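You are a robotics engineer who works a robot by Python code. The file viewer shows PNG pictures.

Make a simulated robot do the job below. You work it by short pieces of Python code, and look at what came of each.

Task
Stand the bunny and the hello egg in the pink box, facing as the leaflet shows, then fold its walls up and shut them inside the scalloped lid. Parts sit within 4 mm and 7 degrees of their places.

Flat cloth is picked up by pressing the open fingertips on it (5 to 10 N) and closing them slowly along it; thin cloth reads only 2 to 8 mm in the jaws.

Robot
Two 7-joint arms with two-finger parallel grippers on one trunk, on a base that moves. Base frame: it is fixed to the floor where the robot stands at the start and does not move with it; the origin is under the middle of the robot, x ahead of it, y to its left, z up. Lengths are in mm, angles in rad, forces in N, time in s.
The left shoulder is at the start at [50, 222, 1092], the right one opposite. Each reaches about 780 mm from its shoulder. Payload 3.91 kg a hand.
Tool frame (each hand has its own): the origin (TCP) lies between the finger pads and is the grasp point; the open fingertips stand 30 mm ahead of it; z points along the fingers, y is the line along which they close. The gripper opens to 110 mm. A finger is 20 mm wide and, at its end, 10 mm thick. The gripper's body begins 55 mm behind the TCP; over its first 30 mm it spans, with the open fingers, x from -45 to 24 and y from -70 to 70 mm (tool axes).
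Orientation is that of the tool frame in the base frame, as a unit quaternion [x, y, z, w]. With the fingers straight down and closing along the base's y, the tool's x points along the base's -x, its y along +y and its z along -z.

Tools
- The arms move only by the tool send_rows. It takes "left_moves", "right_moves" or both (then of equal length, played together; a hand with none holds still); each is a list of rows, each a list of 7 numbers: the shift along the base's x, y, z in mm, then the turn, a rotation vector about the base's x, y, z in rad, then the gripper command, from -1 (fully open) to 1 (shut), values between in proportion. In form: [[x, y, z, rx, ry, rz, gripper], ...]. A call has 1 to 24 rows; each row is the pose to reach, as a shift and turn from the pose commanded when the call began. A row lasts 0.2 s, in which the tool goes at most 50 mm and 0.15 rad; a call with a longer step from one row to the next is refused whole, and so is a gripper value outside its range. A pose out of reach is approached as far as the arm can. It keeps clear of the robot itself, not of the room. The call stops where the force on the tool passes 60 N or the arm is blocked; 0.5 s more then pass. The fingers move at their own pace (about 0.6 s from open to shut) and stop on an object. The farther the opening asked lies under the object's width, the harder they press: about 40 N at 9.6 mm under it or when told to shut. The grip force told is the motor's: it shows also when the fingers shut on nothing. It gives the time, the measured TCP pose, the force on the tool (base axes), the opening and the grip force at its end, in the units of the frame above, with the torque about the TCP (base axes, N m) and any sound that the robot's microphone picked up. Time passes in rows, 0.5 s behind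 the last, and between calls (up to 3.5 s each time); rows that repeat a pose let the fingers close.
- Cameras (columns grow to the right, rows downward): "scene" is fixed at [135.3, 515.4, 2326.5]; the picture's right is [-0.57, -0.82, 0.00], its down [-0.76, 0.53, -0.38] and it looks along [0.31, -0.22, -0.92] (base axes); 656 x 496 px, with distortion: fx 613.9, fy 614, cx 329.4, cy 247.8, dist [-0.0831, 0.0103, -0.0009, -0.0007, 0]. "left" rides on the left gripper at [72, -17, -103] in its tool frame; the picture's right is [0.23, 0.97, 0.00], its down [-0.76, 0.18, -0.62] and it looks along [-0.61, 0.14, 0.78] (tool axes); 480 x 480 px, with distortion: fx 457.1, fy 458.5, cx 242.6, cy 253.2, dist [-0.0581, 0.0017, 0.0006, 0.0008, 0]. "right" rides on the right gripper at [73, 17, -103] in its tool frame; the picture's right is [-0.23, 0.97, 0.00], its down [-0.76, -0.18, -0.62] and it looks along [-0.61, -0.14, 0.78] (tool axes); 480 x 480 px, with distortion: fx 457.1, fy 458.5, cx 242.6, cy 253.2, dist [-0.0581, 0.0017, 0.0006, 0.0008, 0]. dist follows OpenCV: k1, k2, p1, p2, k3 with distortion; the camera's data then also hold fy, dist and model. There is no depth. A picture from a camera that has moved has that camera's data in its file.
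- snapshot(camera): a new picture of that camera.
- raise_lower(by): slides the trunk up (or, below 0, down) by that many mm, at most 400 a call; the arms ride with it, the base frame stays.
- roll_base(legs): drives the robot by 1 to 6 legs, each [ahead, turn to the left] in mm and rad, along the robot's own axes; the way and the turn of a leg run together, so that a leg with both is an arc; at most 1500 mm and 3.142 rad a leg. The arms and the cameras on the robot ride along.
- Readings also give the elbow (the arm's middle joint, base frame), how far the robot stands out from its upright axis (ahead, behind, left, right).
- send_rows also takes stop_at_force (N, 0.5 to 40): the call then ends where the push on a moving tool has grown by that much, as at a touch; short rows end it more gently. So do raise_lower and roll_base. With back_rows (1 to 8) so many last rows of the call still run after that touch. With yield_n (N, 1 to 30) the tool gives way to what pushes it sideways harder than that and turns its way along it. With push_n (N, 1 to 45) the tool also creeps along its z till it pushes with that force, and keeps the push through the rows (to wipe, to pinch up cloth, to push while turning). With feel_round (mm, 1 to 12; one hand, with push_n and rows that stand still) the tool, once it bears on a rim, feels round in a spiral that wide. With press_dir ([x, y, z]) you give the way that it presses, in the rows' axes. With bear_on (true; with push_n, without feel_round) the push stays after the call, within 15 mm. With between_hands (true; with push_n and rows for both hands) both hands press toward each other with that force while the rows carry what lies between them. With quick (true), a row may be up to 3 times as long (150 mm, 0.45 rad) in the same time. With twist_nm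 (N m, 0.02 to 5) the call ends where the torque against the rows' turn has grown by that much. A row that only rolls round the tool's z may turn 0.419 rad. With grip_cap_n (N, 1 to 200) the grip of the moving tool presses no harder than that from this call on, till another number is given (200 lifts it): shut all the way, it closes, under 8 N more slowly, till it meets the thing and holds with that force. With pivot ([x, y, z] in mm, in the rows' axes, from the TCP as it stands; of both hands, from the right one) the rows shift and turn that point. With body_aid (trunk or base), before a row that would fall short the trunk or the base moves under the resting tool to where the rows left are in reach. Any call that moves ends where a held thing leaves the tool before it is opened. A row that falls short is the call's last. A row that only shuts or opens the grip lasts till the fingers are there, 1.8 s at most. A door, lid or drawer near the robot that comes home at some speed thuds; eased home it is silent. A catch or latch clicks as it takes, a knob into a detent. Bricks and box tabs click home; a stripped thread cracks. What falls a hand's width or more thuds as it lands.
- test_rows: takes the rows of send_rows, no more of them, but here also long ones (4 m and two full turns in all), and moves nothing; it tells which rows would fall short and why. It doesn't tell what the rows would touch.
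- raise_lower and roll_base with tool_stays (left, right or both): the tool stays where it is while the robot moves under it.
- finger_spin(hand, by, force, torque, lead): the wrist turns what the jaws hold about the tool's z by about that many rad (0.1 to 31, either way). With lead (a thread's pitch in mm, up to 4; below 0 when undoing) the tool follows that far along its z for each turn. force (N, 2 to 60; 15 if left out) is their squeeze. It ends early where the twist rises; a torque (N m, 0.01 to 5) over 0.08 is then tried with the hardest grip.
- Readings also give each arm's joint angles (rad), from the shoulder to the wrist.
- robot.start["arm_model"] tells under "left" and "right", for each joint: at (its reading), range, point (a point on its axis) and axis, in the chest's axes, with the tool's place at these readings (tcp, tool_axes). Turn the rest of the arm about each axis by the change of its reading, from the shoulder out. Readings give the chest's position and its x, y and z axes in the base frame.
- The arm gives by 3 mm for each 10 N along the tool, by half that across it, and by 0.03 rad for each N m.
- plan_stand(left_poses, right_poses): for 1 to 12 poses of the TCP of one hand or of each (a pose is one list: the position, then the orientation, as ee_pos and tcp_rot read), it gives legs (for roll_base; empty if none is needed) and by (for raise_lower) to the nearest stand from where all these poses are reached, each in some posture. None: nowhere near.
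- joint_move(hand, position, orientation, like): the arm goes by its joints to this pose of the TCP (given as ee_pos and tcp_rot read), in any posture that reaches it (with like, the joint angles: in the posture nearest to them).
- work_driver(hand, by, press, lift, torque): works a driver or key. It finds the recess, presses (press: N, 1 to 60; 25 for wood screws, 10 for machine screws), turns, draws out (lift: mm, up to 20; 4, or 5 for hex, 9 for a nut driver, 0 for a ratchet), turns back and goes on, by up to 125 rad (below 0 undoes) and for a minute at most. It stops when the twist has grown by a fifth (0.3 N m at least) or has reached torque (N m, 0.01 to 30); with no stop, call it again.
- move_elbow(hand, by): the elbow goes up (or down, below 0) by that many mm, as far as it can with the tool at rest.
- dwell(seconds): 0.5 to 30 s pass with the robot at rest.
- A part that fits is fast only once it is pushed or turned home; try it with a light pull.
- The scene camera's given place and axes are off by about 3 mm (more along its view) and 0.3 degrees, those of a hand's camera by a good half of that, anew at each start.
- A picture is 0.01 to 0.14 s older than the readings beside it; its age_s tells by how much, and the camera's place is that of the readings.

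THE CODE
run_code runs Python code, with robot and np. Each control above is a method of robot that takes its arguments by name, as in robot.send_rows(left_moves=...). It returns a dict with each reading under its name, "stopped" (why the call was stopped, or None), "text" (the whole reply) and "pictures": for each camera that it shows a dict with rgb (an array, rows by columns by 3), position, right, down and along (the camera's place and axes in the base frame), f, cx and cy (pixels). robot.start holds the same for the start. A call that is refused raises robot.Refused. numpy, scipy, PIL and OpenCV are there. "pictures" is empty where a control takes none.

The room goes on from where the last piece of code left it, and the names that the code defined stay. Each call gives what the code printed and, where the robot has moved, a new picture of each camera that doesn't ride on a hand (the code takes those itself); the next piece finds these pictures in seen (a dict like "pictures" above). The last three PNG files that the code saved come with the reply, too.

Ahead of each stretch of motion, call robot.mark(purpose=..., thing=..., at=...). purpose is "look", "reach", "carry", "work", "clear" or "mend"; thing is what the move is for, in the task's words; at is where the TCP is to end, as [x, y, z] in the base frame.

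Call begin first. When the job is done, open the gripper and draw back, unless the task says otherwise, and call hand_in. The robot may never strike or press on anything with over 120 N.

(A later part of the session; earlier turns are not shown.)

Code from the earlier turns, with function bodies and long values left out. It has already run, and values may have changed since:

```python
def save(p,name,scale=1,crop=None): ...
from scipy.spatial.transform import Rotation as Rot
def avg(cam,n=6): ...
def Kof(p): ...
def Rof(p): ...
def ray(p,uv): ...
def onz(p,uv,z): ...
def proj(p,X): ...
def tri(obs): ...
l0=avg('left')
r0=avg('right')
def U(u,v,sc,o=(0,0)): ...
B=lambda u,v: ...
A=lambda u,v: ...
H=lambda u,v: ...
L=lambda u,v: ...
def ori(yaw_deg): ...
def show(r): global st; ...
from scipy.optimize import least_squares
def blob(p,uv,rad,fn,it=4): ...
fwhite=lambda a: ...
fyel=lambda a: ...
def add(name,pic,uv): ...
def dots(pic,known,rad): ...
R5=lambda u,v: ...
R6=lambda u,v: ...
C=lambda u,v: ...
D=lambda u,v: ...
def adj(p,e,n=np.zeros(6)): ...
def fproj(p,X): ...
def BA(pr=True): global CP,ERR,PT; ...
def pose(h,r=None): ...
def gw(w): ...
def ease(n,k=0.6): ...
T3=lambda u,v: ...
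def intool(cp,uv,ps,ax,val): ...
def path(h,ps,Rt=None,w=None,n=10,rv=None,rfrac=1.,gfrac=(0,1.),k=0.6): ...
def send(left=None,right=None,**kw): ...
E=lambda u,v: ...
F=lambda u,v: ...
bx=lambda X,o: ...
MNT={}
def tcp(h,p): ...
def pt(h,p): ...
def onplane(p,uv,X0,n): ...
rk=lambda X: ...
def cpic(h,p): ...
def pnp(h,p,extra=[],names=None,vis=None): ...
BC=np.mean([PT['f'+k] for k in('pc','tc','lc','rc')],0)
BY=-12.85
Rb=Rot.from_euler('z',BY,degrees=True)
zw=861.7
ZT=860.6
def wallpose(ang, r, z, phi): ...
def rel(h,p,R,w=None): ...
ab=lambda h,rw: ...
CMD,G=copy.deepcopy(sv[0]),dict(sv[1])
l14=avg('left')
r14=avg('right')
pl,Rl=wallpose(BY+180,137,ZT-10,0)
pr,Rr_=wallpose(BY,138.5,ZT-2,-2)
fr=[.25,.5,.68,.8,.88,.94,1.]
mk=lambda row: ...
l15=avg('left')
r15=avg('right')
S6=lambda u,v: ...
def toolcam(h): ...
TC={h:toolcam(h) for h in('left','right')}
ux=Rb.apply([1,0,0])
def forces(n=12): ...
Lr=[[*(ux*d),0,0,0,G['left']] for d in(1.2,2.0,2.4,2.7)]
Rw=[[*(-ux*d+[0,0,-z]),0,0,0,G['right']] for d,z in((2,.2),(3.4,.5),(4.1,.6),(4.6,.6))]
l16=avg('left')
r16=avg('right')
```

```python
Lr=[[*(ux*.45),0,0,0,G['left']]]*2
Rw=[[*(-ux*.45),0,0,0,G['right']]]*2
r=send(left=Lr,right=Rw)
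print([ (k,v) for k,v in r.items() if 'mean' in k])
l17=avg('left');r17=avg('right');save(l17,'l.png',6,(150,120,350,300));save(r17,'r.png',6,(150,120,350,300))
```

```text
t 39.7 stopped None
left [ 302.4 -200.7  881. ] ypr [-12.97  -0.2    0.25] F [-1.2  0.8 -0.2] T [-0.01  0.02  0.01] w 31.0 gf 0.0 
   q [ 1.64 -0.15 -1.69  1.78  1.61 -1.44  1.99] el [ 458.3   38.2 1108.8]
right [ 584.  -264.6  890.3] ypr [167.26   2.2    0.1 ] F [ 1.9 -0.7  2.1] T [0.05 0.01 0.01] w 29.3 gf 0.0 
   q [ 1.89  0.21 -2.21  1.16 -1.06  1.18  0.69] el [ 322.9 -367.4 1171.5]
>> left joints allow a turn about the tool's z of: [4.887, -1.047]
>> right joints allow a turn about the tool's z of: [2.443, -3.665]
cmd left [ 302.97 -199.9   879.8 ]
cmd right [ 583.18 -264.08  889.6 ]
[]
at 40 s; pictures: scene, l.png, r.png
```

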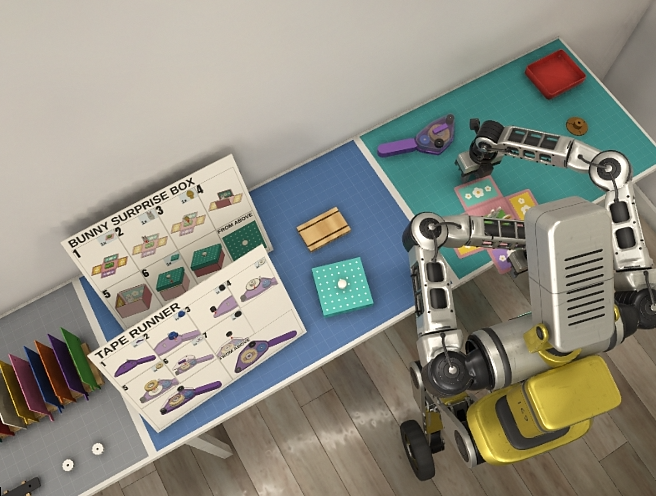

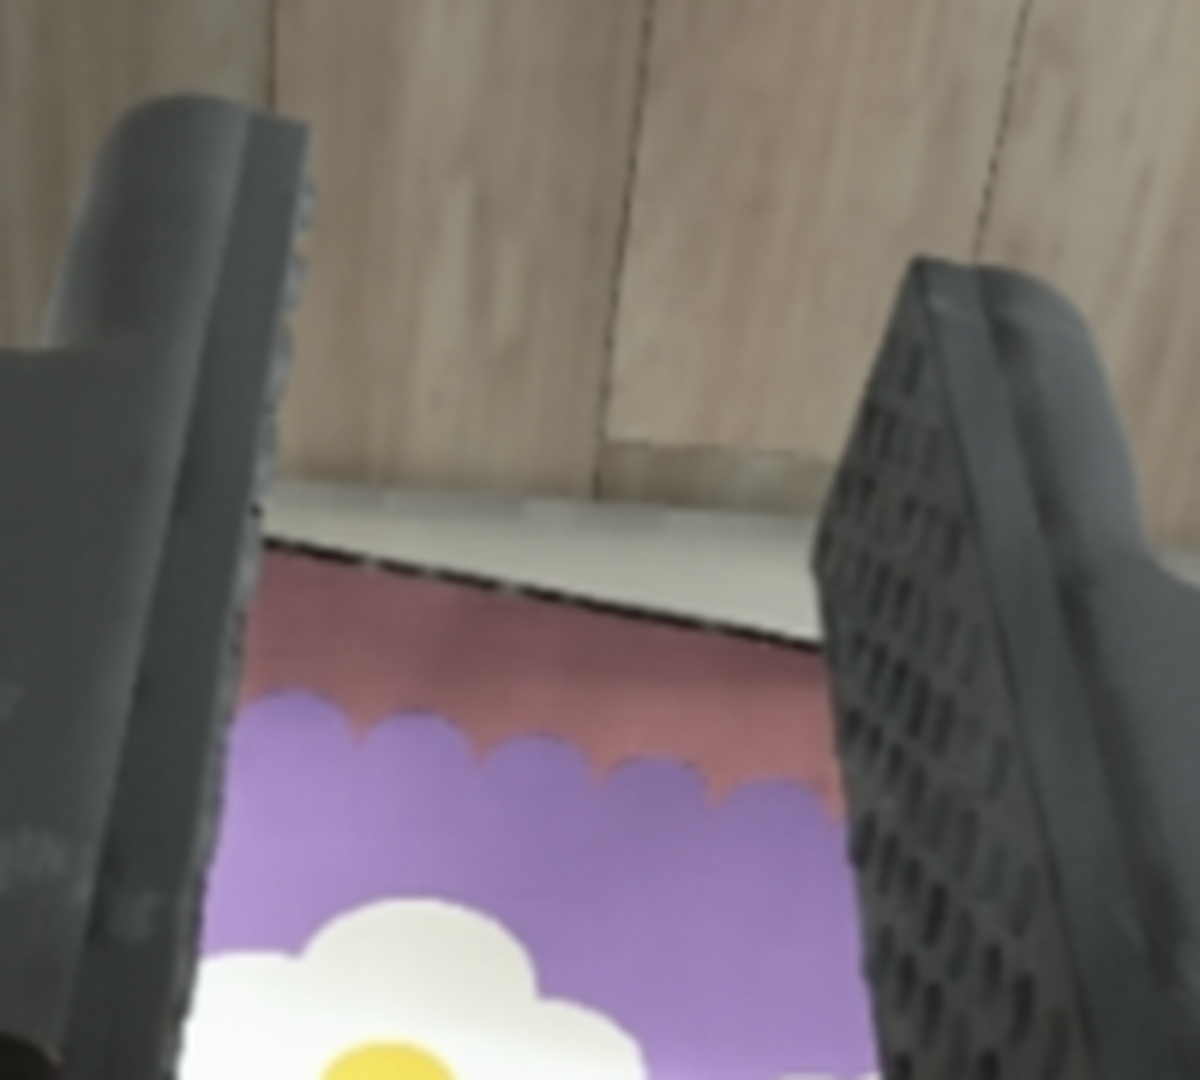

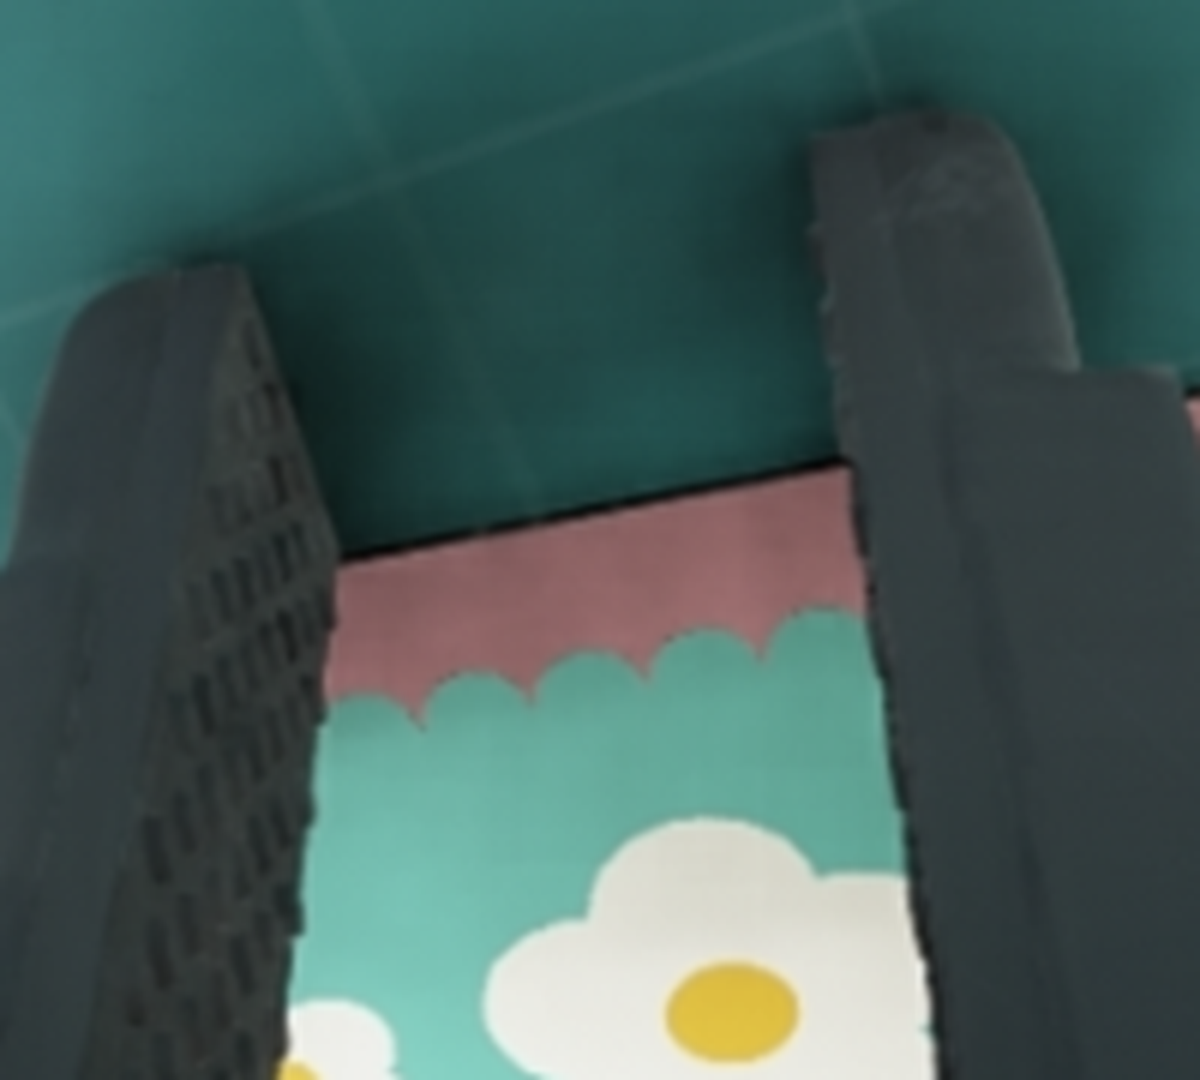

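```python
LW=76.;FS={}
def anchor(h,ang,zc,pre,dz=0,phi0=0):
    u=np.array([np.cos(np.radians(ang)),np.sin(np.radians(ang)),0]);p,R=CMD[h]
    c=p+R.apply([-10,0,zc])+u*pre+[0,0,dz]
    FS[h]=dict(u=u,hinge=c-LW*u,R=R,zc=zc,phi0=phi0)
def fpose(h,th,phi,rad,zc=None):
    f=FS[h];t=np.radians(th);c=f['hinge']+rad*(f['u']*np.cos(t)+np.array([0,0,1])*np.sin(t))
    R=Rot.from_rotvec(np.cross([0,0,1],f['u'])*np.radians(phi-f['phi0']))*f['R']
    return c-R.apply([-10,0,f['zc'] if zc is None else zc]),R
anchor('left',BY+180,19.5,0.6);anchor('right',BY,29.6,0.6,0.6,-2)
ths=[1.5,4,7,11,15,18,20]
Lr=[rel('left',*fpose('left',t,t*0.1,LW-1.1)) for t in ths];Rw=[rel('right',*fpose('right',t,-2+t*0.15,LW-1.1)) for t in ths]
robot.mark(purpose='work',thing='front and back walls of the pink box',at=list(fpose('right',20,1,LW-1.1)[0]))
r=send(left=Lr,right=Rw)
l18=avg('left');r18=avg('right');save(l18,'l.png',3);save(r18,'r.png',3)
```

```text
t 41.4 stopped None
left [ 307.5 -200.7  907. ] ypr [-12.98  -1.85  -0.02] F [-0.2 -0.5  0.3] T [-0.02 -0.01  0.03] w 31.0 gf 0.2 
   q [ 1.69 -0.14 -1.64  1.78  1.64 -1.48  1.99] el [ 458.3   43.3 1125.2]
right [ 579.2 -265.4  915.6] ypr [167.26  -0.57   0.06] F [-0.3 -0.3  0.1] T [-0.04 -0.03 -0.02] w 29.3 gf 0.1 
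   q [ 1.92  0.21 -2.18  1.13 -1.01  1.28  0.66] el [ 321.1 -366.5 1180.9]
>> left joints allow a turn about the tool's z of: [4.887, -1.047]
>> right joints allow a turn about the tool's z of: [2.443, -3.665]
cmd left [ 307.21 -200.87  905.05]
cmd right [ 579.8  -263.31  915.31]
at 41 s; pictures: scene, l.png, r.png
```

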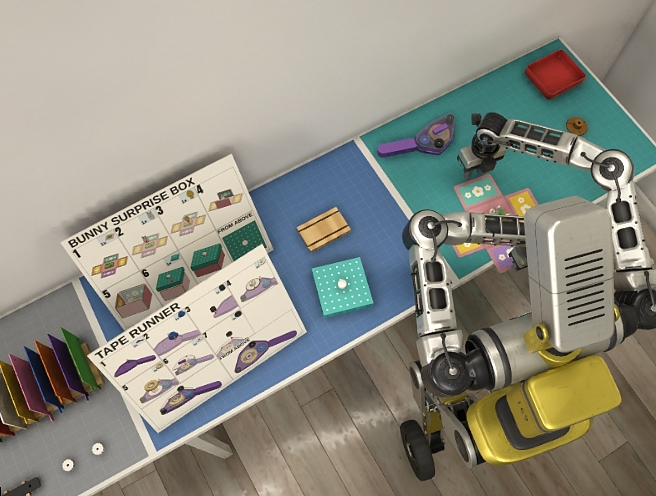

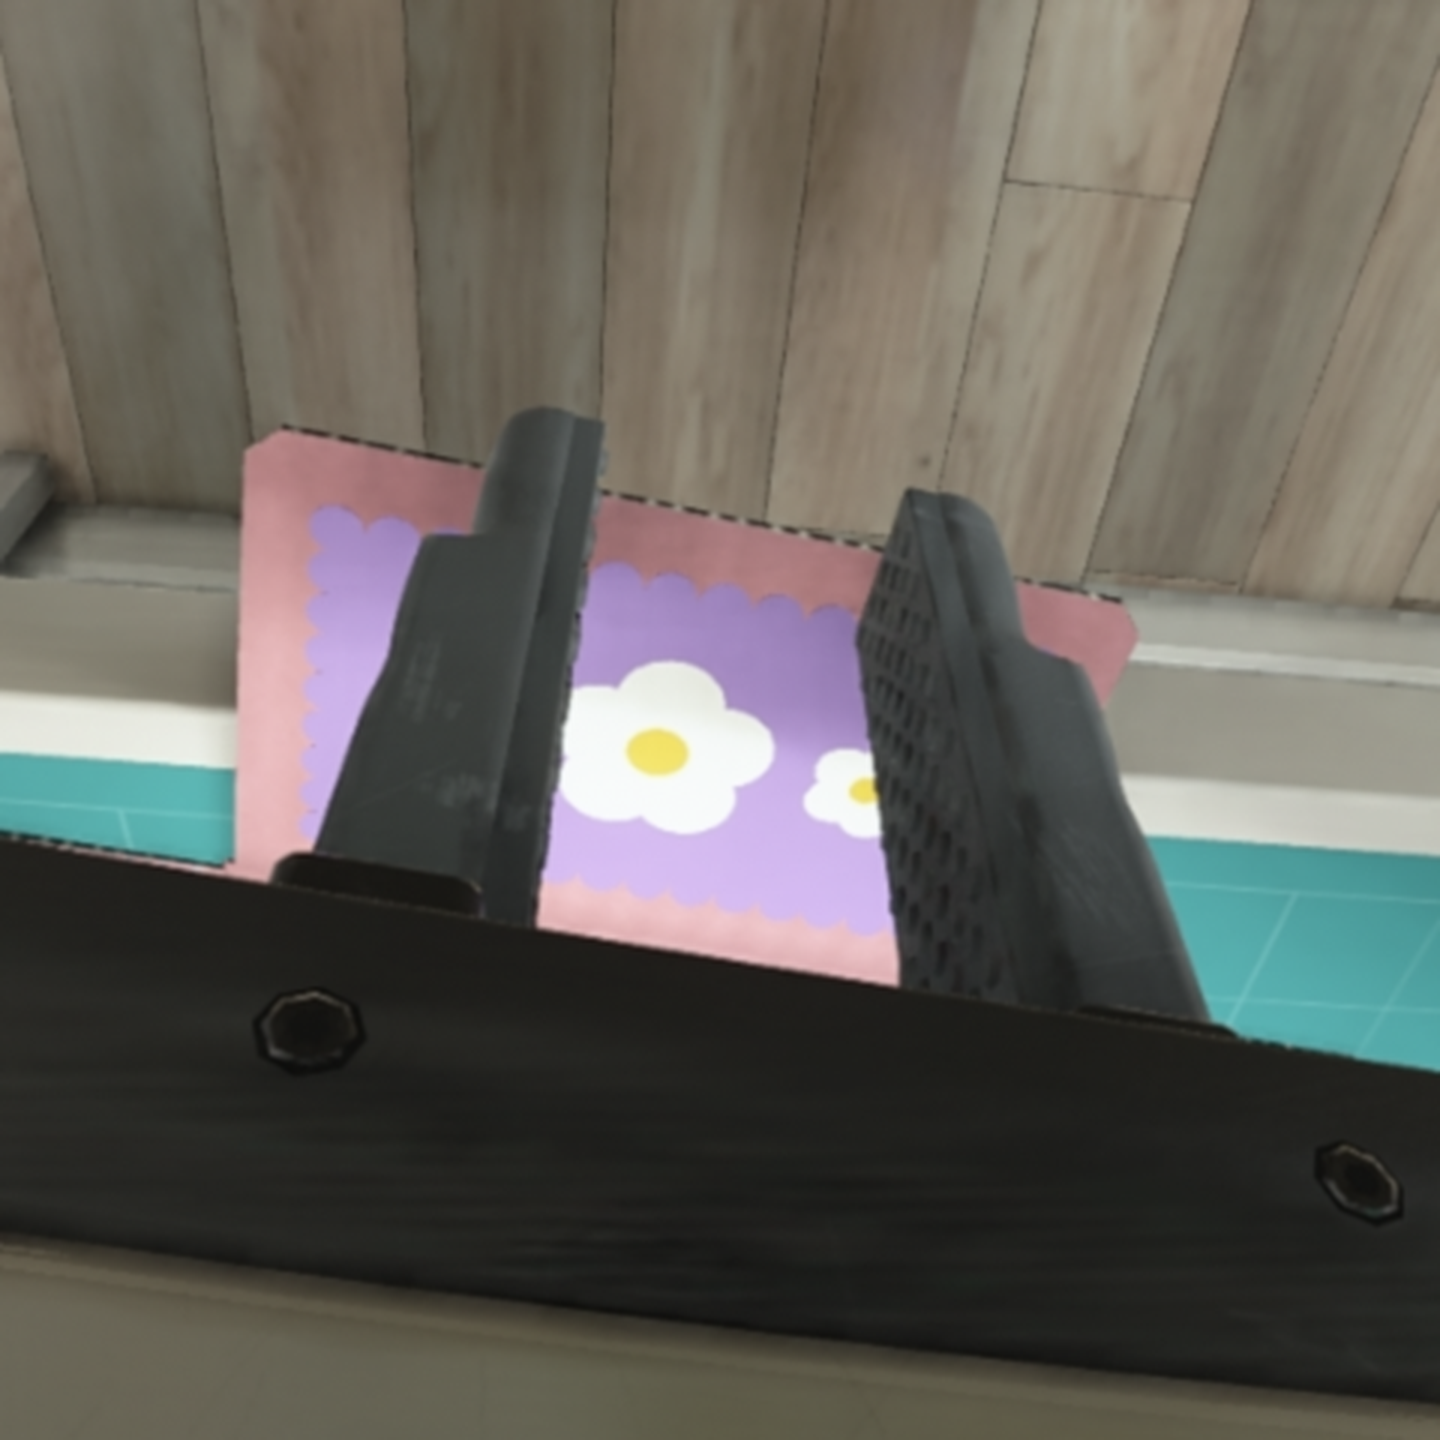

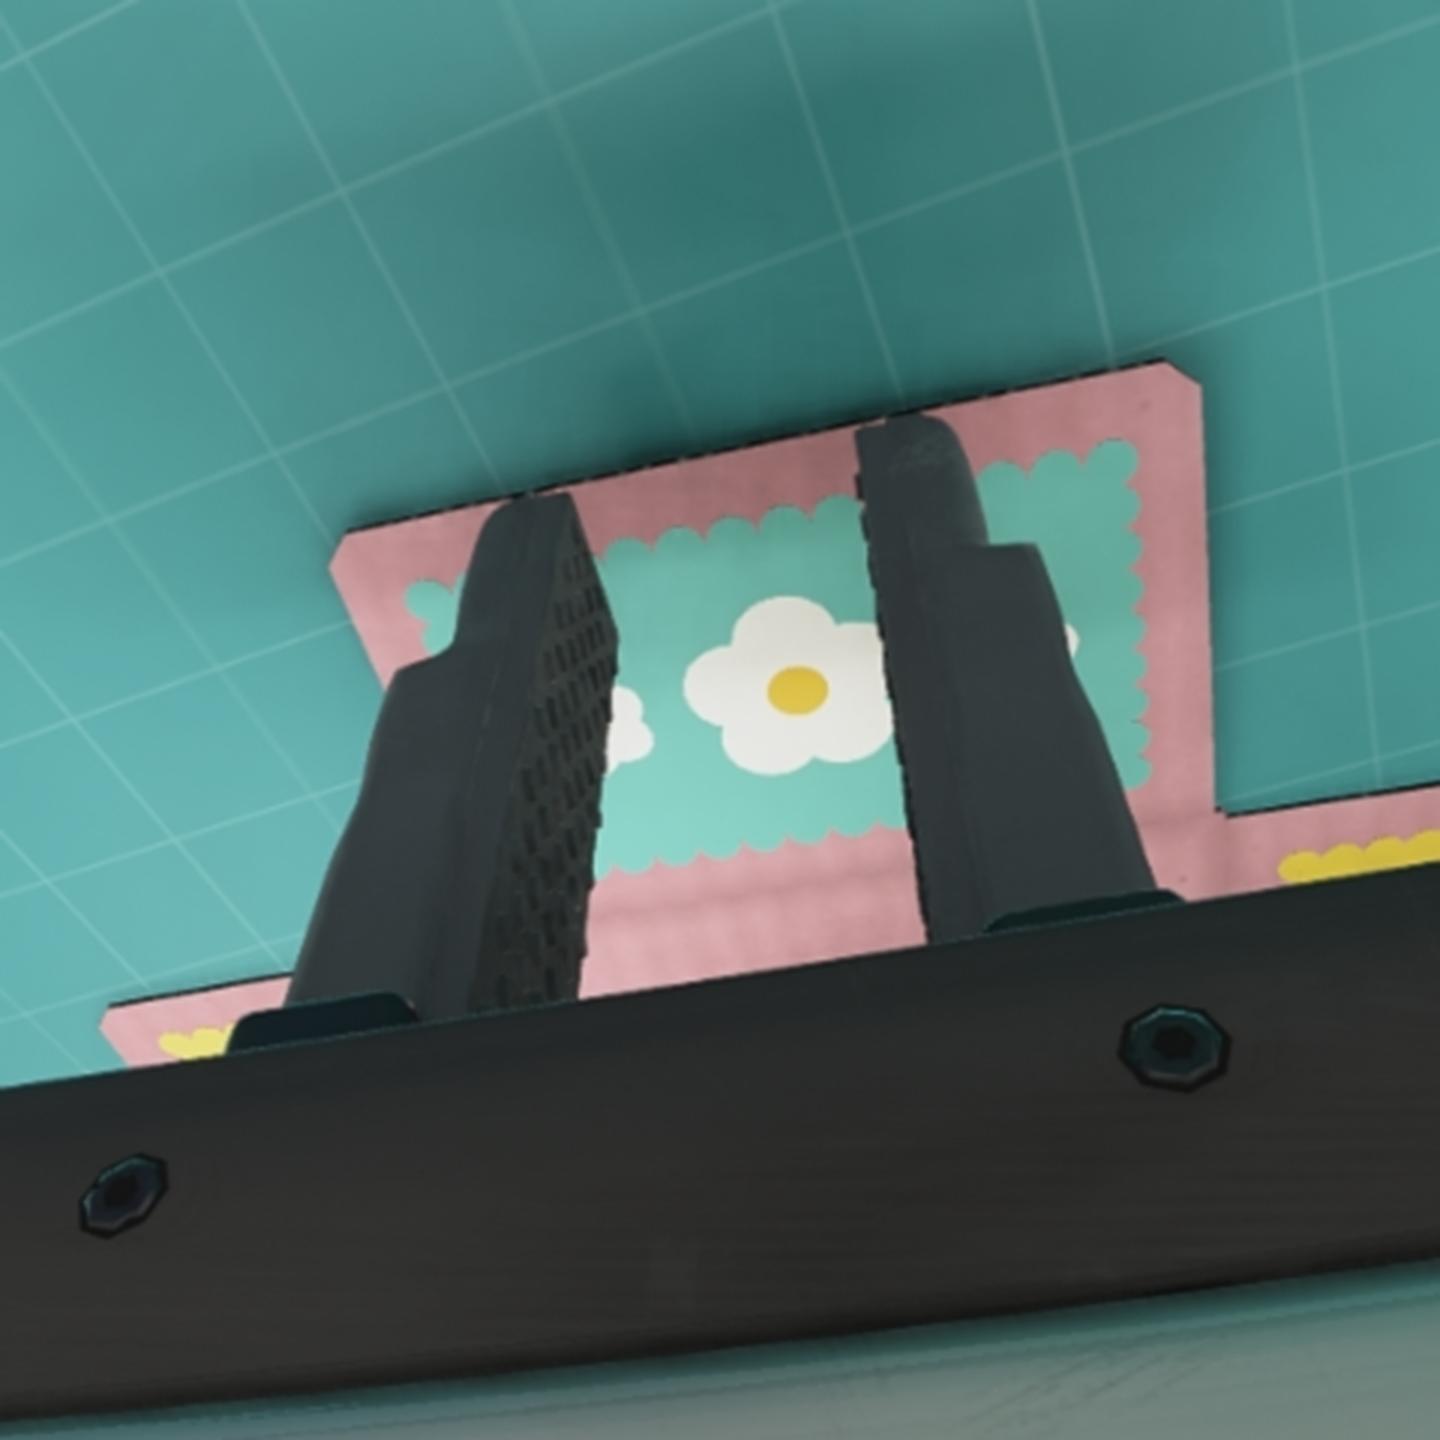

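```python
HG=59.2;WA={'t':0,'l':90,'p':180,'r':-90}
def wpt(b,w,th,r,y):
    R=Rot.from_euler('z',b[2]+WA[w],degrees=True);t=np.radians(th);d=r-HG
    return np.array([b[0],b[1],861.5])+R.apply([HG+d*np.cos(t),y,d*np.sin(t)])
def fitbox(obs,b0,th0={},sb=(3,3,1.)):
    cams=[];[cams.append((h,p)) for h,p,*_ in obs if not any(p is q for _,q in cams)]
    ws=sorted({o[2] for o in obs});sn=np.array([.7,.7,.7,.0015,.0015,.0015])
    def f(x):
        b=np.array(b0)+x[:3]*sb;th={w:th0.get(w,0)+x[3+i] for i,w in enumerate(ws)};n=x[3+len(ws):].reshape(-1,6)
        cs=[adj(p,ERR[h],n[i]*sn*(0.3 if h=='scene' else 1)) for i,(h,p) in enumerate(cams)];res=[x[:3],x[3:3+len(ws)]/40,n.ravel()]
        for h,p,w,r,y,uv in obs:
            c=cs[[q is p for _,q in cams].index(True)];res.append((fproj(c,wpt(b,w,th[w],r,y))[0]-uv)/.6)
        return np.concatenate(res)
    s=least_squares(f,np.zeros(3+len(ws)+6*len(cams)));x=s.x
    b=np.array(b0)+x[:3]*sb;th={w:round(th0.get(w,0)+x[3+i],2) for i,w in enumerate(ws)}
    print('box',b,th,'maxres',np.abs(s.fun).max());return b,th
B0=[BC[0],BC[1],BY]
def ob(h,p,w,lst): return [(h,p,w,r,y,uv) for r,y,uv in lst]
fitbox(ob('right',r14,'t',[(135.1,-52.2,T3(1180,526)),(131,-56.5,T3(1217,550)),(135.1,52.2,T3(374,687)),(131,56.5,T3(356,715)),(97,0,T3(818,837)),(97,30,T3(614,872))])+ob('left',l14,'p',[(135.1,52.2,T3(280,520)),(131,56.5,T3(244,541)),(97,0,T3(642,822)),(97,-30,T3(845,857))]),B0)
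fitbox(ob('right',r18,'t',[(135.1,-52.2,T3(1164,362)),(131,-56.5,T3(1201,386)),(135.1,52.2,T3(347,535)),(131,56.5,T3(328,568)),(97,0,T3(798,690)),(59.2,-57.8,T3(1216,810))])+ob('right',r18,'l',[(131,-56.5,T3(110,1008))])+ob('left',l18,'p',[(135.1,52.2,T3(281,431)),(131,56.5,T3(244,452)),(135.1,-52.2,T3(1122,603)),(131,-56.5,T3(1139,634)),(97,0,T3(658,752)),(59.2,57.8,T3(234,862))]),B0)
```

```text
box [ 444.15 -233.93  -13.08] {'p': np.float64(0.39), 't': np.float64(-0.07)} maxres 0.8618858889155472
box [ 446.44 -234.25  -13.02] {'l': np.float64(0.02), 'p': np.float64(1.31), 't': np.float64(1.15)} maxres 1.4447980155543498
at 41 s; pictures: none, as the robot has not moved
```

```python
for h in FS: FS[h]['hinge']=FS[h]['hinge']+2.3*ux
FS['left']['zc']=15.
def off(h,out,up,phi):
    p,R=fpose(h,0,phi,LW+out);return rel(h,p+[0,0,up],R)
Lr=[off('left',*a) for a in[(0,23,1),(2.5,15,0),(2.5,7,0),(2.5,2,0),(2,0,0),(0.8,0,0),(-0.5,0,0),(-1.4,0,0)]]
Rw=[off('right',*a) for a in[(-2,21,0),(2,13,-.5),(3,6,-.5),(3,1.5,-.5),(2.2,-.5,-.5),(0.8,-.7,-.5),(-0.5,-.7,-.5),(-1.4,-.7,-.5)]]
robot.mark(purpose='mend',thing='front and back walls of the pink box',at=list(fpose('right',0,0,LW)[0]))
r=send(left=Lr,right=Rw)
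l19=avg('left');r19=avg('right');save(l19,'l.png',6,(150,120,350,300));save(r19,'r.png',6,(150,120,350,300))
```

```text
t 43.2 stopped None
left [ 304.9 -201.   877.1] ypr [-13.1    0.25   0.2 ] F [-4.5  0.2 -0.7] T [-0.01  0.08  0.01] w 31.0 gf 0.0 
   q [ 1.62 -0.14 -1.69  1.77  1.6  -1.44  1.97] el [ 457.6   43.2 1106.2]
right [ 587.1 -265.7  889.7] ypr [167.14   0.8   -0.09] F [ 4.8 -1.3  0.3] T [-0.01 -0.08 -0.04] w 29.3 gf 0.0 
   q [ 1.86  0.2  -2.19  1.11 -1.04  1.22  0.66] el [ 325.2 -364.3 1167.1]
>> left joints allow a turn about the tool's z of: [4.887, -1.047]
>> right joints allow a turn about the tool's z of: [2.443, -3.665]
cmd left [ 306.01 -200.57  875.3 ]
cmd right [ 585.4  -264.58  889.26]
at 43 s; pictures: scene, l.png, r.png
```

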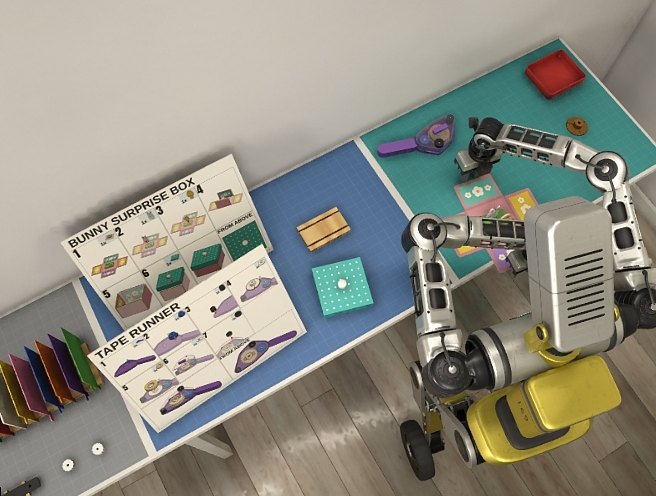

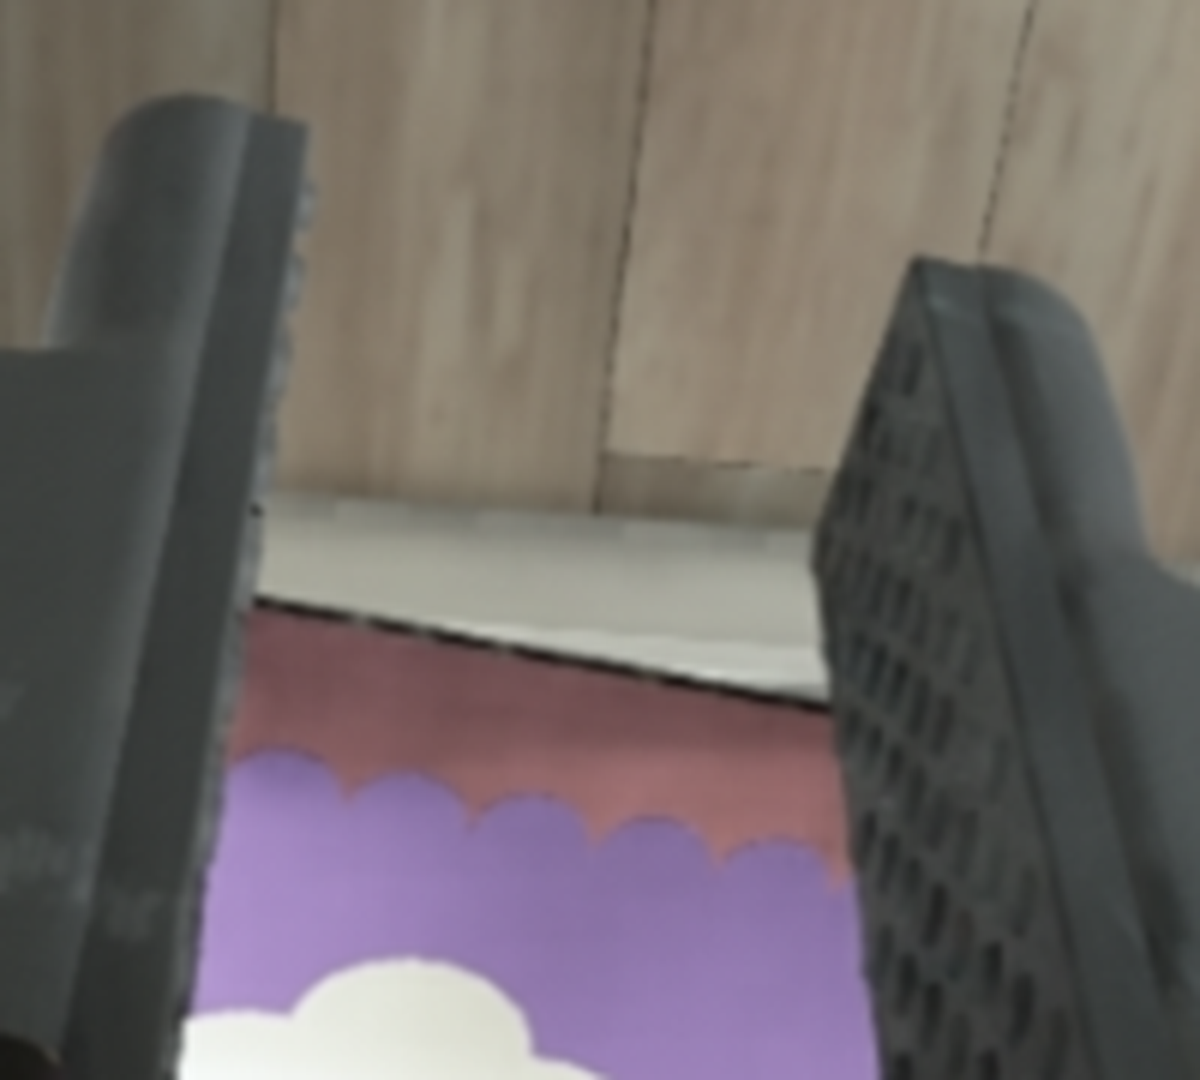

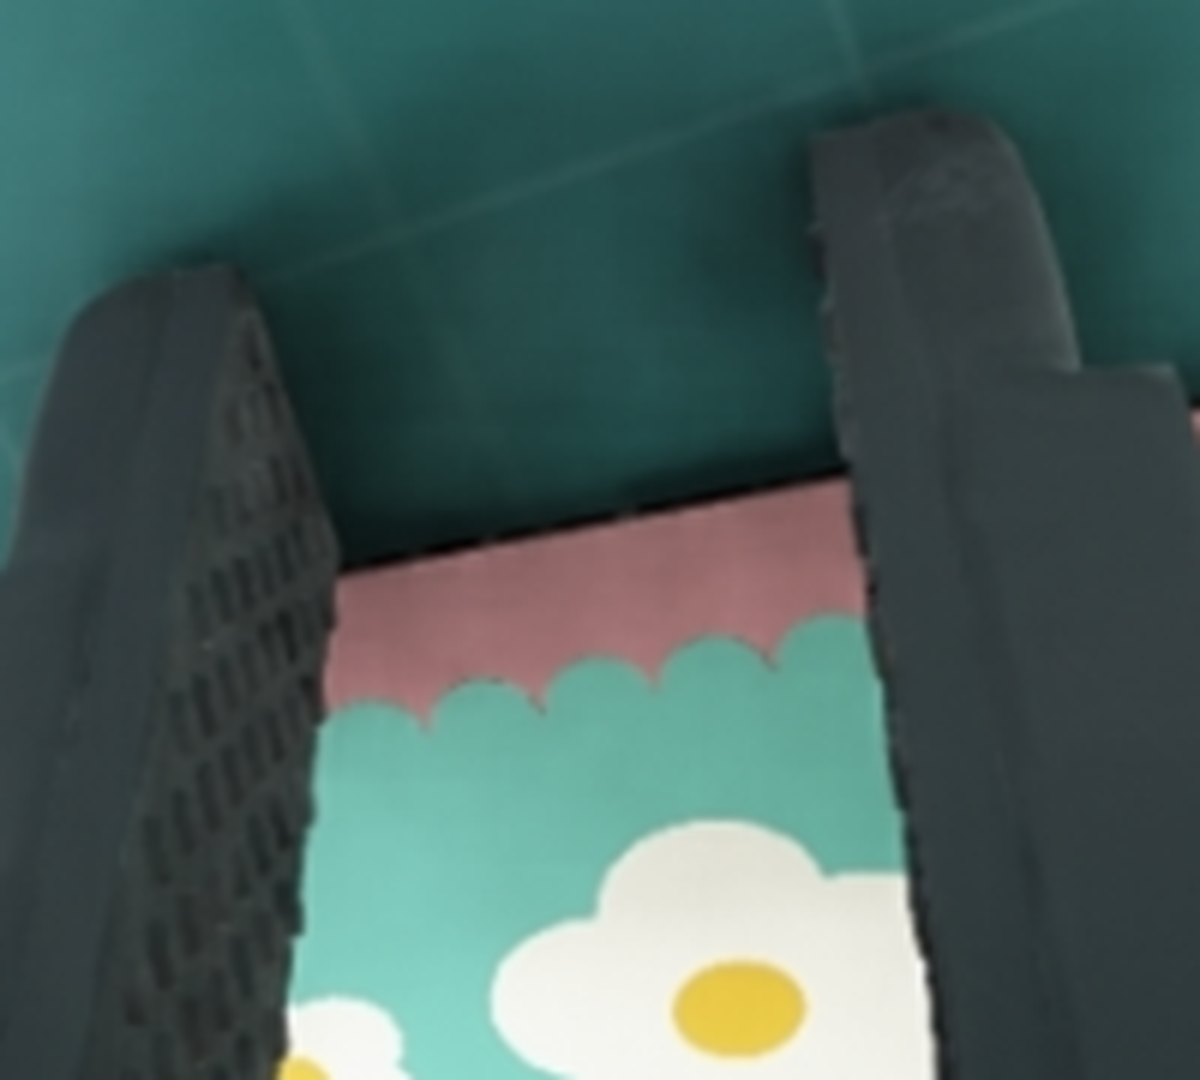

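```python
FS['left']['zc']=14.;FS['right']['zc']=28.4
def fold(seq,**kw):
    Lr=[rel('left',*fpose('left',*s)) for s in seq];Rw=[rel('right',*fpose('right',*s)) for s in seq]
    return send(left=Lr,right=Rw,**kw)
def look2(sc=3):
    global lp,rp
    lp=avg('left',4);rp=avg('right',4)
    if sc==6: save(lp,'l.png',6,(150,120,350,300));save(rp,'r.png',6,(150,120,350,300))
    else: save(lp,'l.png',sc);save(rp,'r.png',sc)
robot.mark(purpose='work',thing='front and back walls of the pink box',at=list(fpose('right',9,5,LW-1.8)[0]))
r=fold([(2,0.3,LW-1.6),(4,1.5,LW-1.8),(6.5,3.2,LW-1.8),(9,5,LW-1.8)]);look2(6)
```

```text
t 44.4 stopped None
left [ 304.9 -200.2  886.1] ypr [-13.35  -4.81   0.33] F [-5.1  2.4 -0.4] T [0.04 0.08 0.06] w 31.0 gf 0.0 
   q [ 1.67 -0.16 -1.69  1.8   1.57 -1.46  2.03] el [ 454.1   36.4 1117.5]
right [ 587.8 -265.8  898.6] ypr [167.13  -4.73  -0.04] F [ 5.8 -1.5  0.8] T [ 0.02 -0.18  0.01] w 29.3 gf 0.1 
   q [ 1.83  0.15 -2.16  0.96 -0.98  1.36  0.57] el [ 337.2 -350.7 1157.7]
>> left joints allow a turn about the tool's z of: [4.887, -0.873]
>> right joints allow a turn about the tool's z of: [2.443, -3.665]
cmd left [ 306.15 -200.6   884.98]
cmd right [ 586.76 -264.9   899.31]
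at 44 s; pictures: scene, l.png, r.png
```

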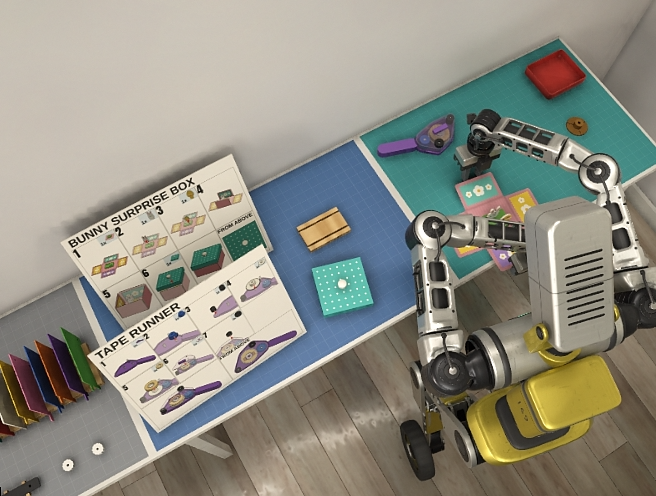

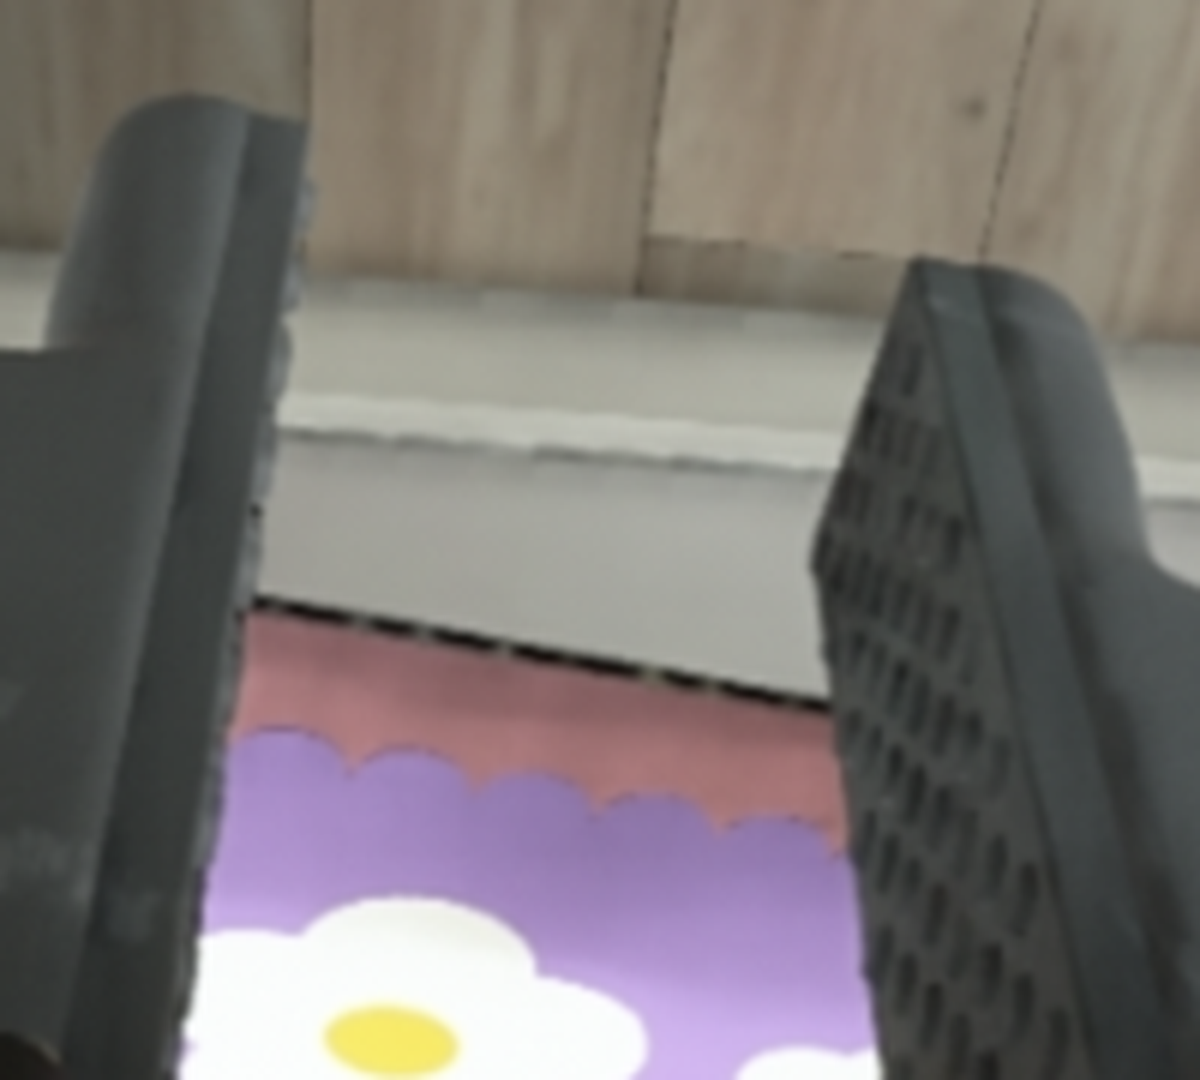

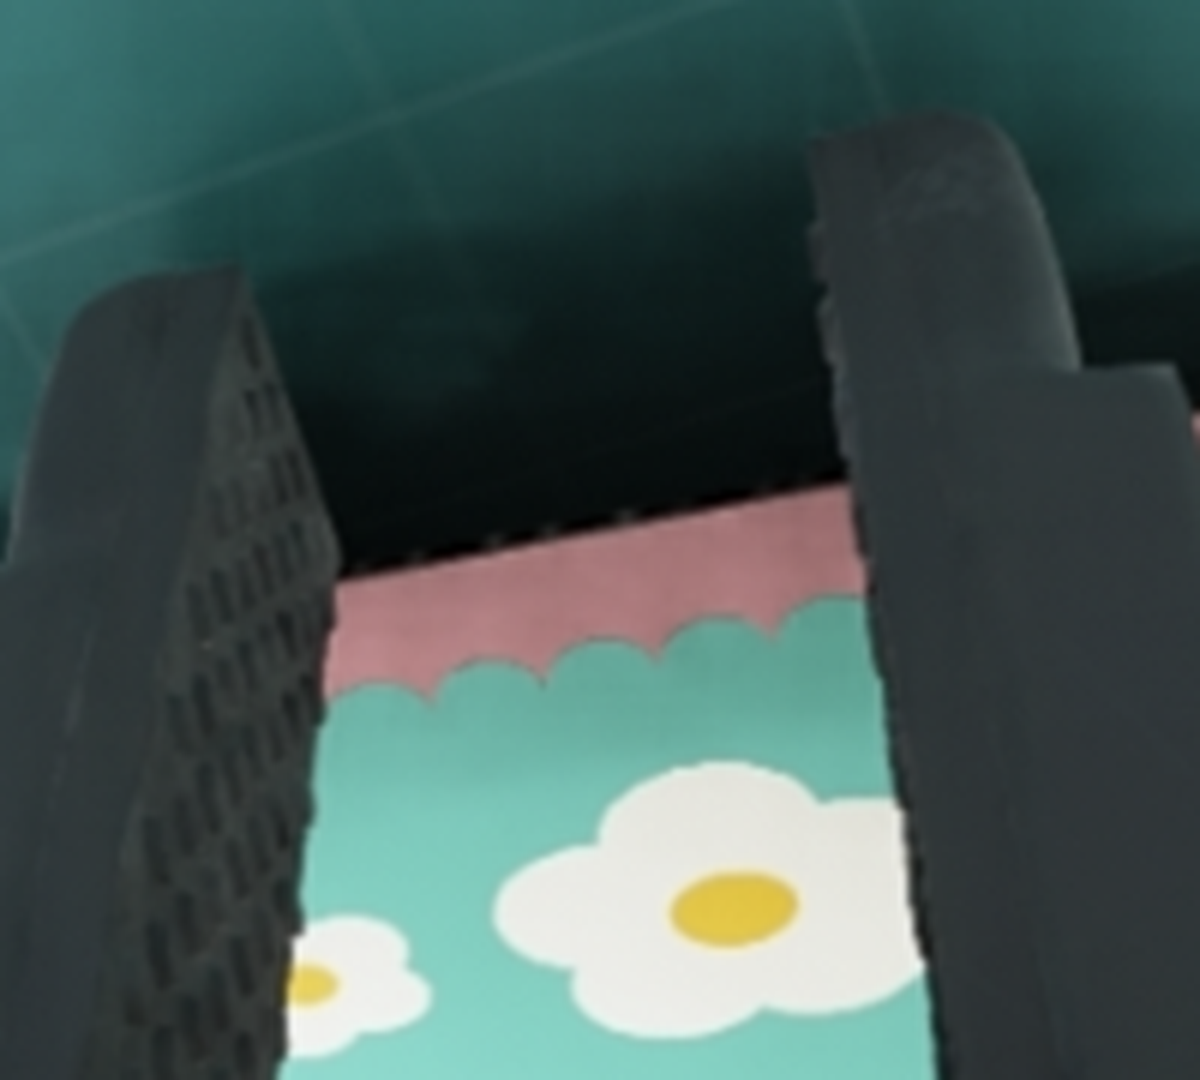

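```python
robot.mark(purpose='work',thing='front and back walls of the pink box',at=list(fpose('right',45,12,LW-2.4)[0]))
seq=[(t,5+7*(t-9)/36,LW-1.8-0.6*(t-9)/36) for t in(11.5,15,19,23.5,28,33,38,42,45)]
r=fold(seq);look2(3)
```

```text
t 46.6 stopped None
left [ 325.  -205.3  924.9] ypr [-12.92 -12.15  -0.13] F [-0.6  0.1 -0.2] T [0.   0.02 0.  ] w 31.0 gf 0.1 
   q [ 1.77 -0.15 -1.64  1.81  1.55 -1.52  2.04] el [ 450.8   35.7 1150.9]
right [ 569.1 -260.5  936.8] ypr [167.05 -11.77   0.18] F [ 0.5 -0.5  0.2] T [-0.01 -0.03  0.03] w 29.3 gf 0.1 
   q [ 1.87  0.14 -2.13  0.92 -0.91  1.55  0.56] el [ 332.3 -347.6 1169.6]
>> left joints allow a turn about the tool's z of: [4.887, -0.873]
>> right joints allow a turn about the tool's z of: [2.618, -3.665]
cmd left [ 325.39 -204.99  923.95]
cmd right [ 569.22 -260.89  938.04]
at 47 s; pictures: scene, l.png, r.png
```

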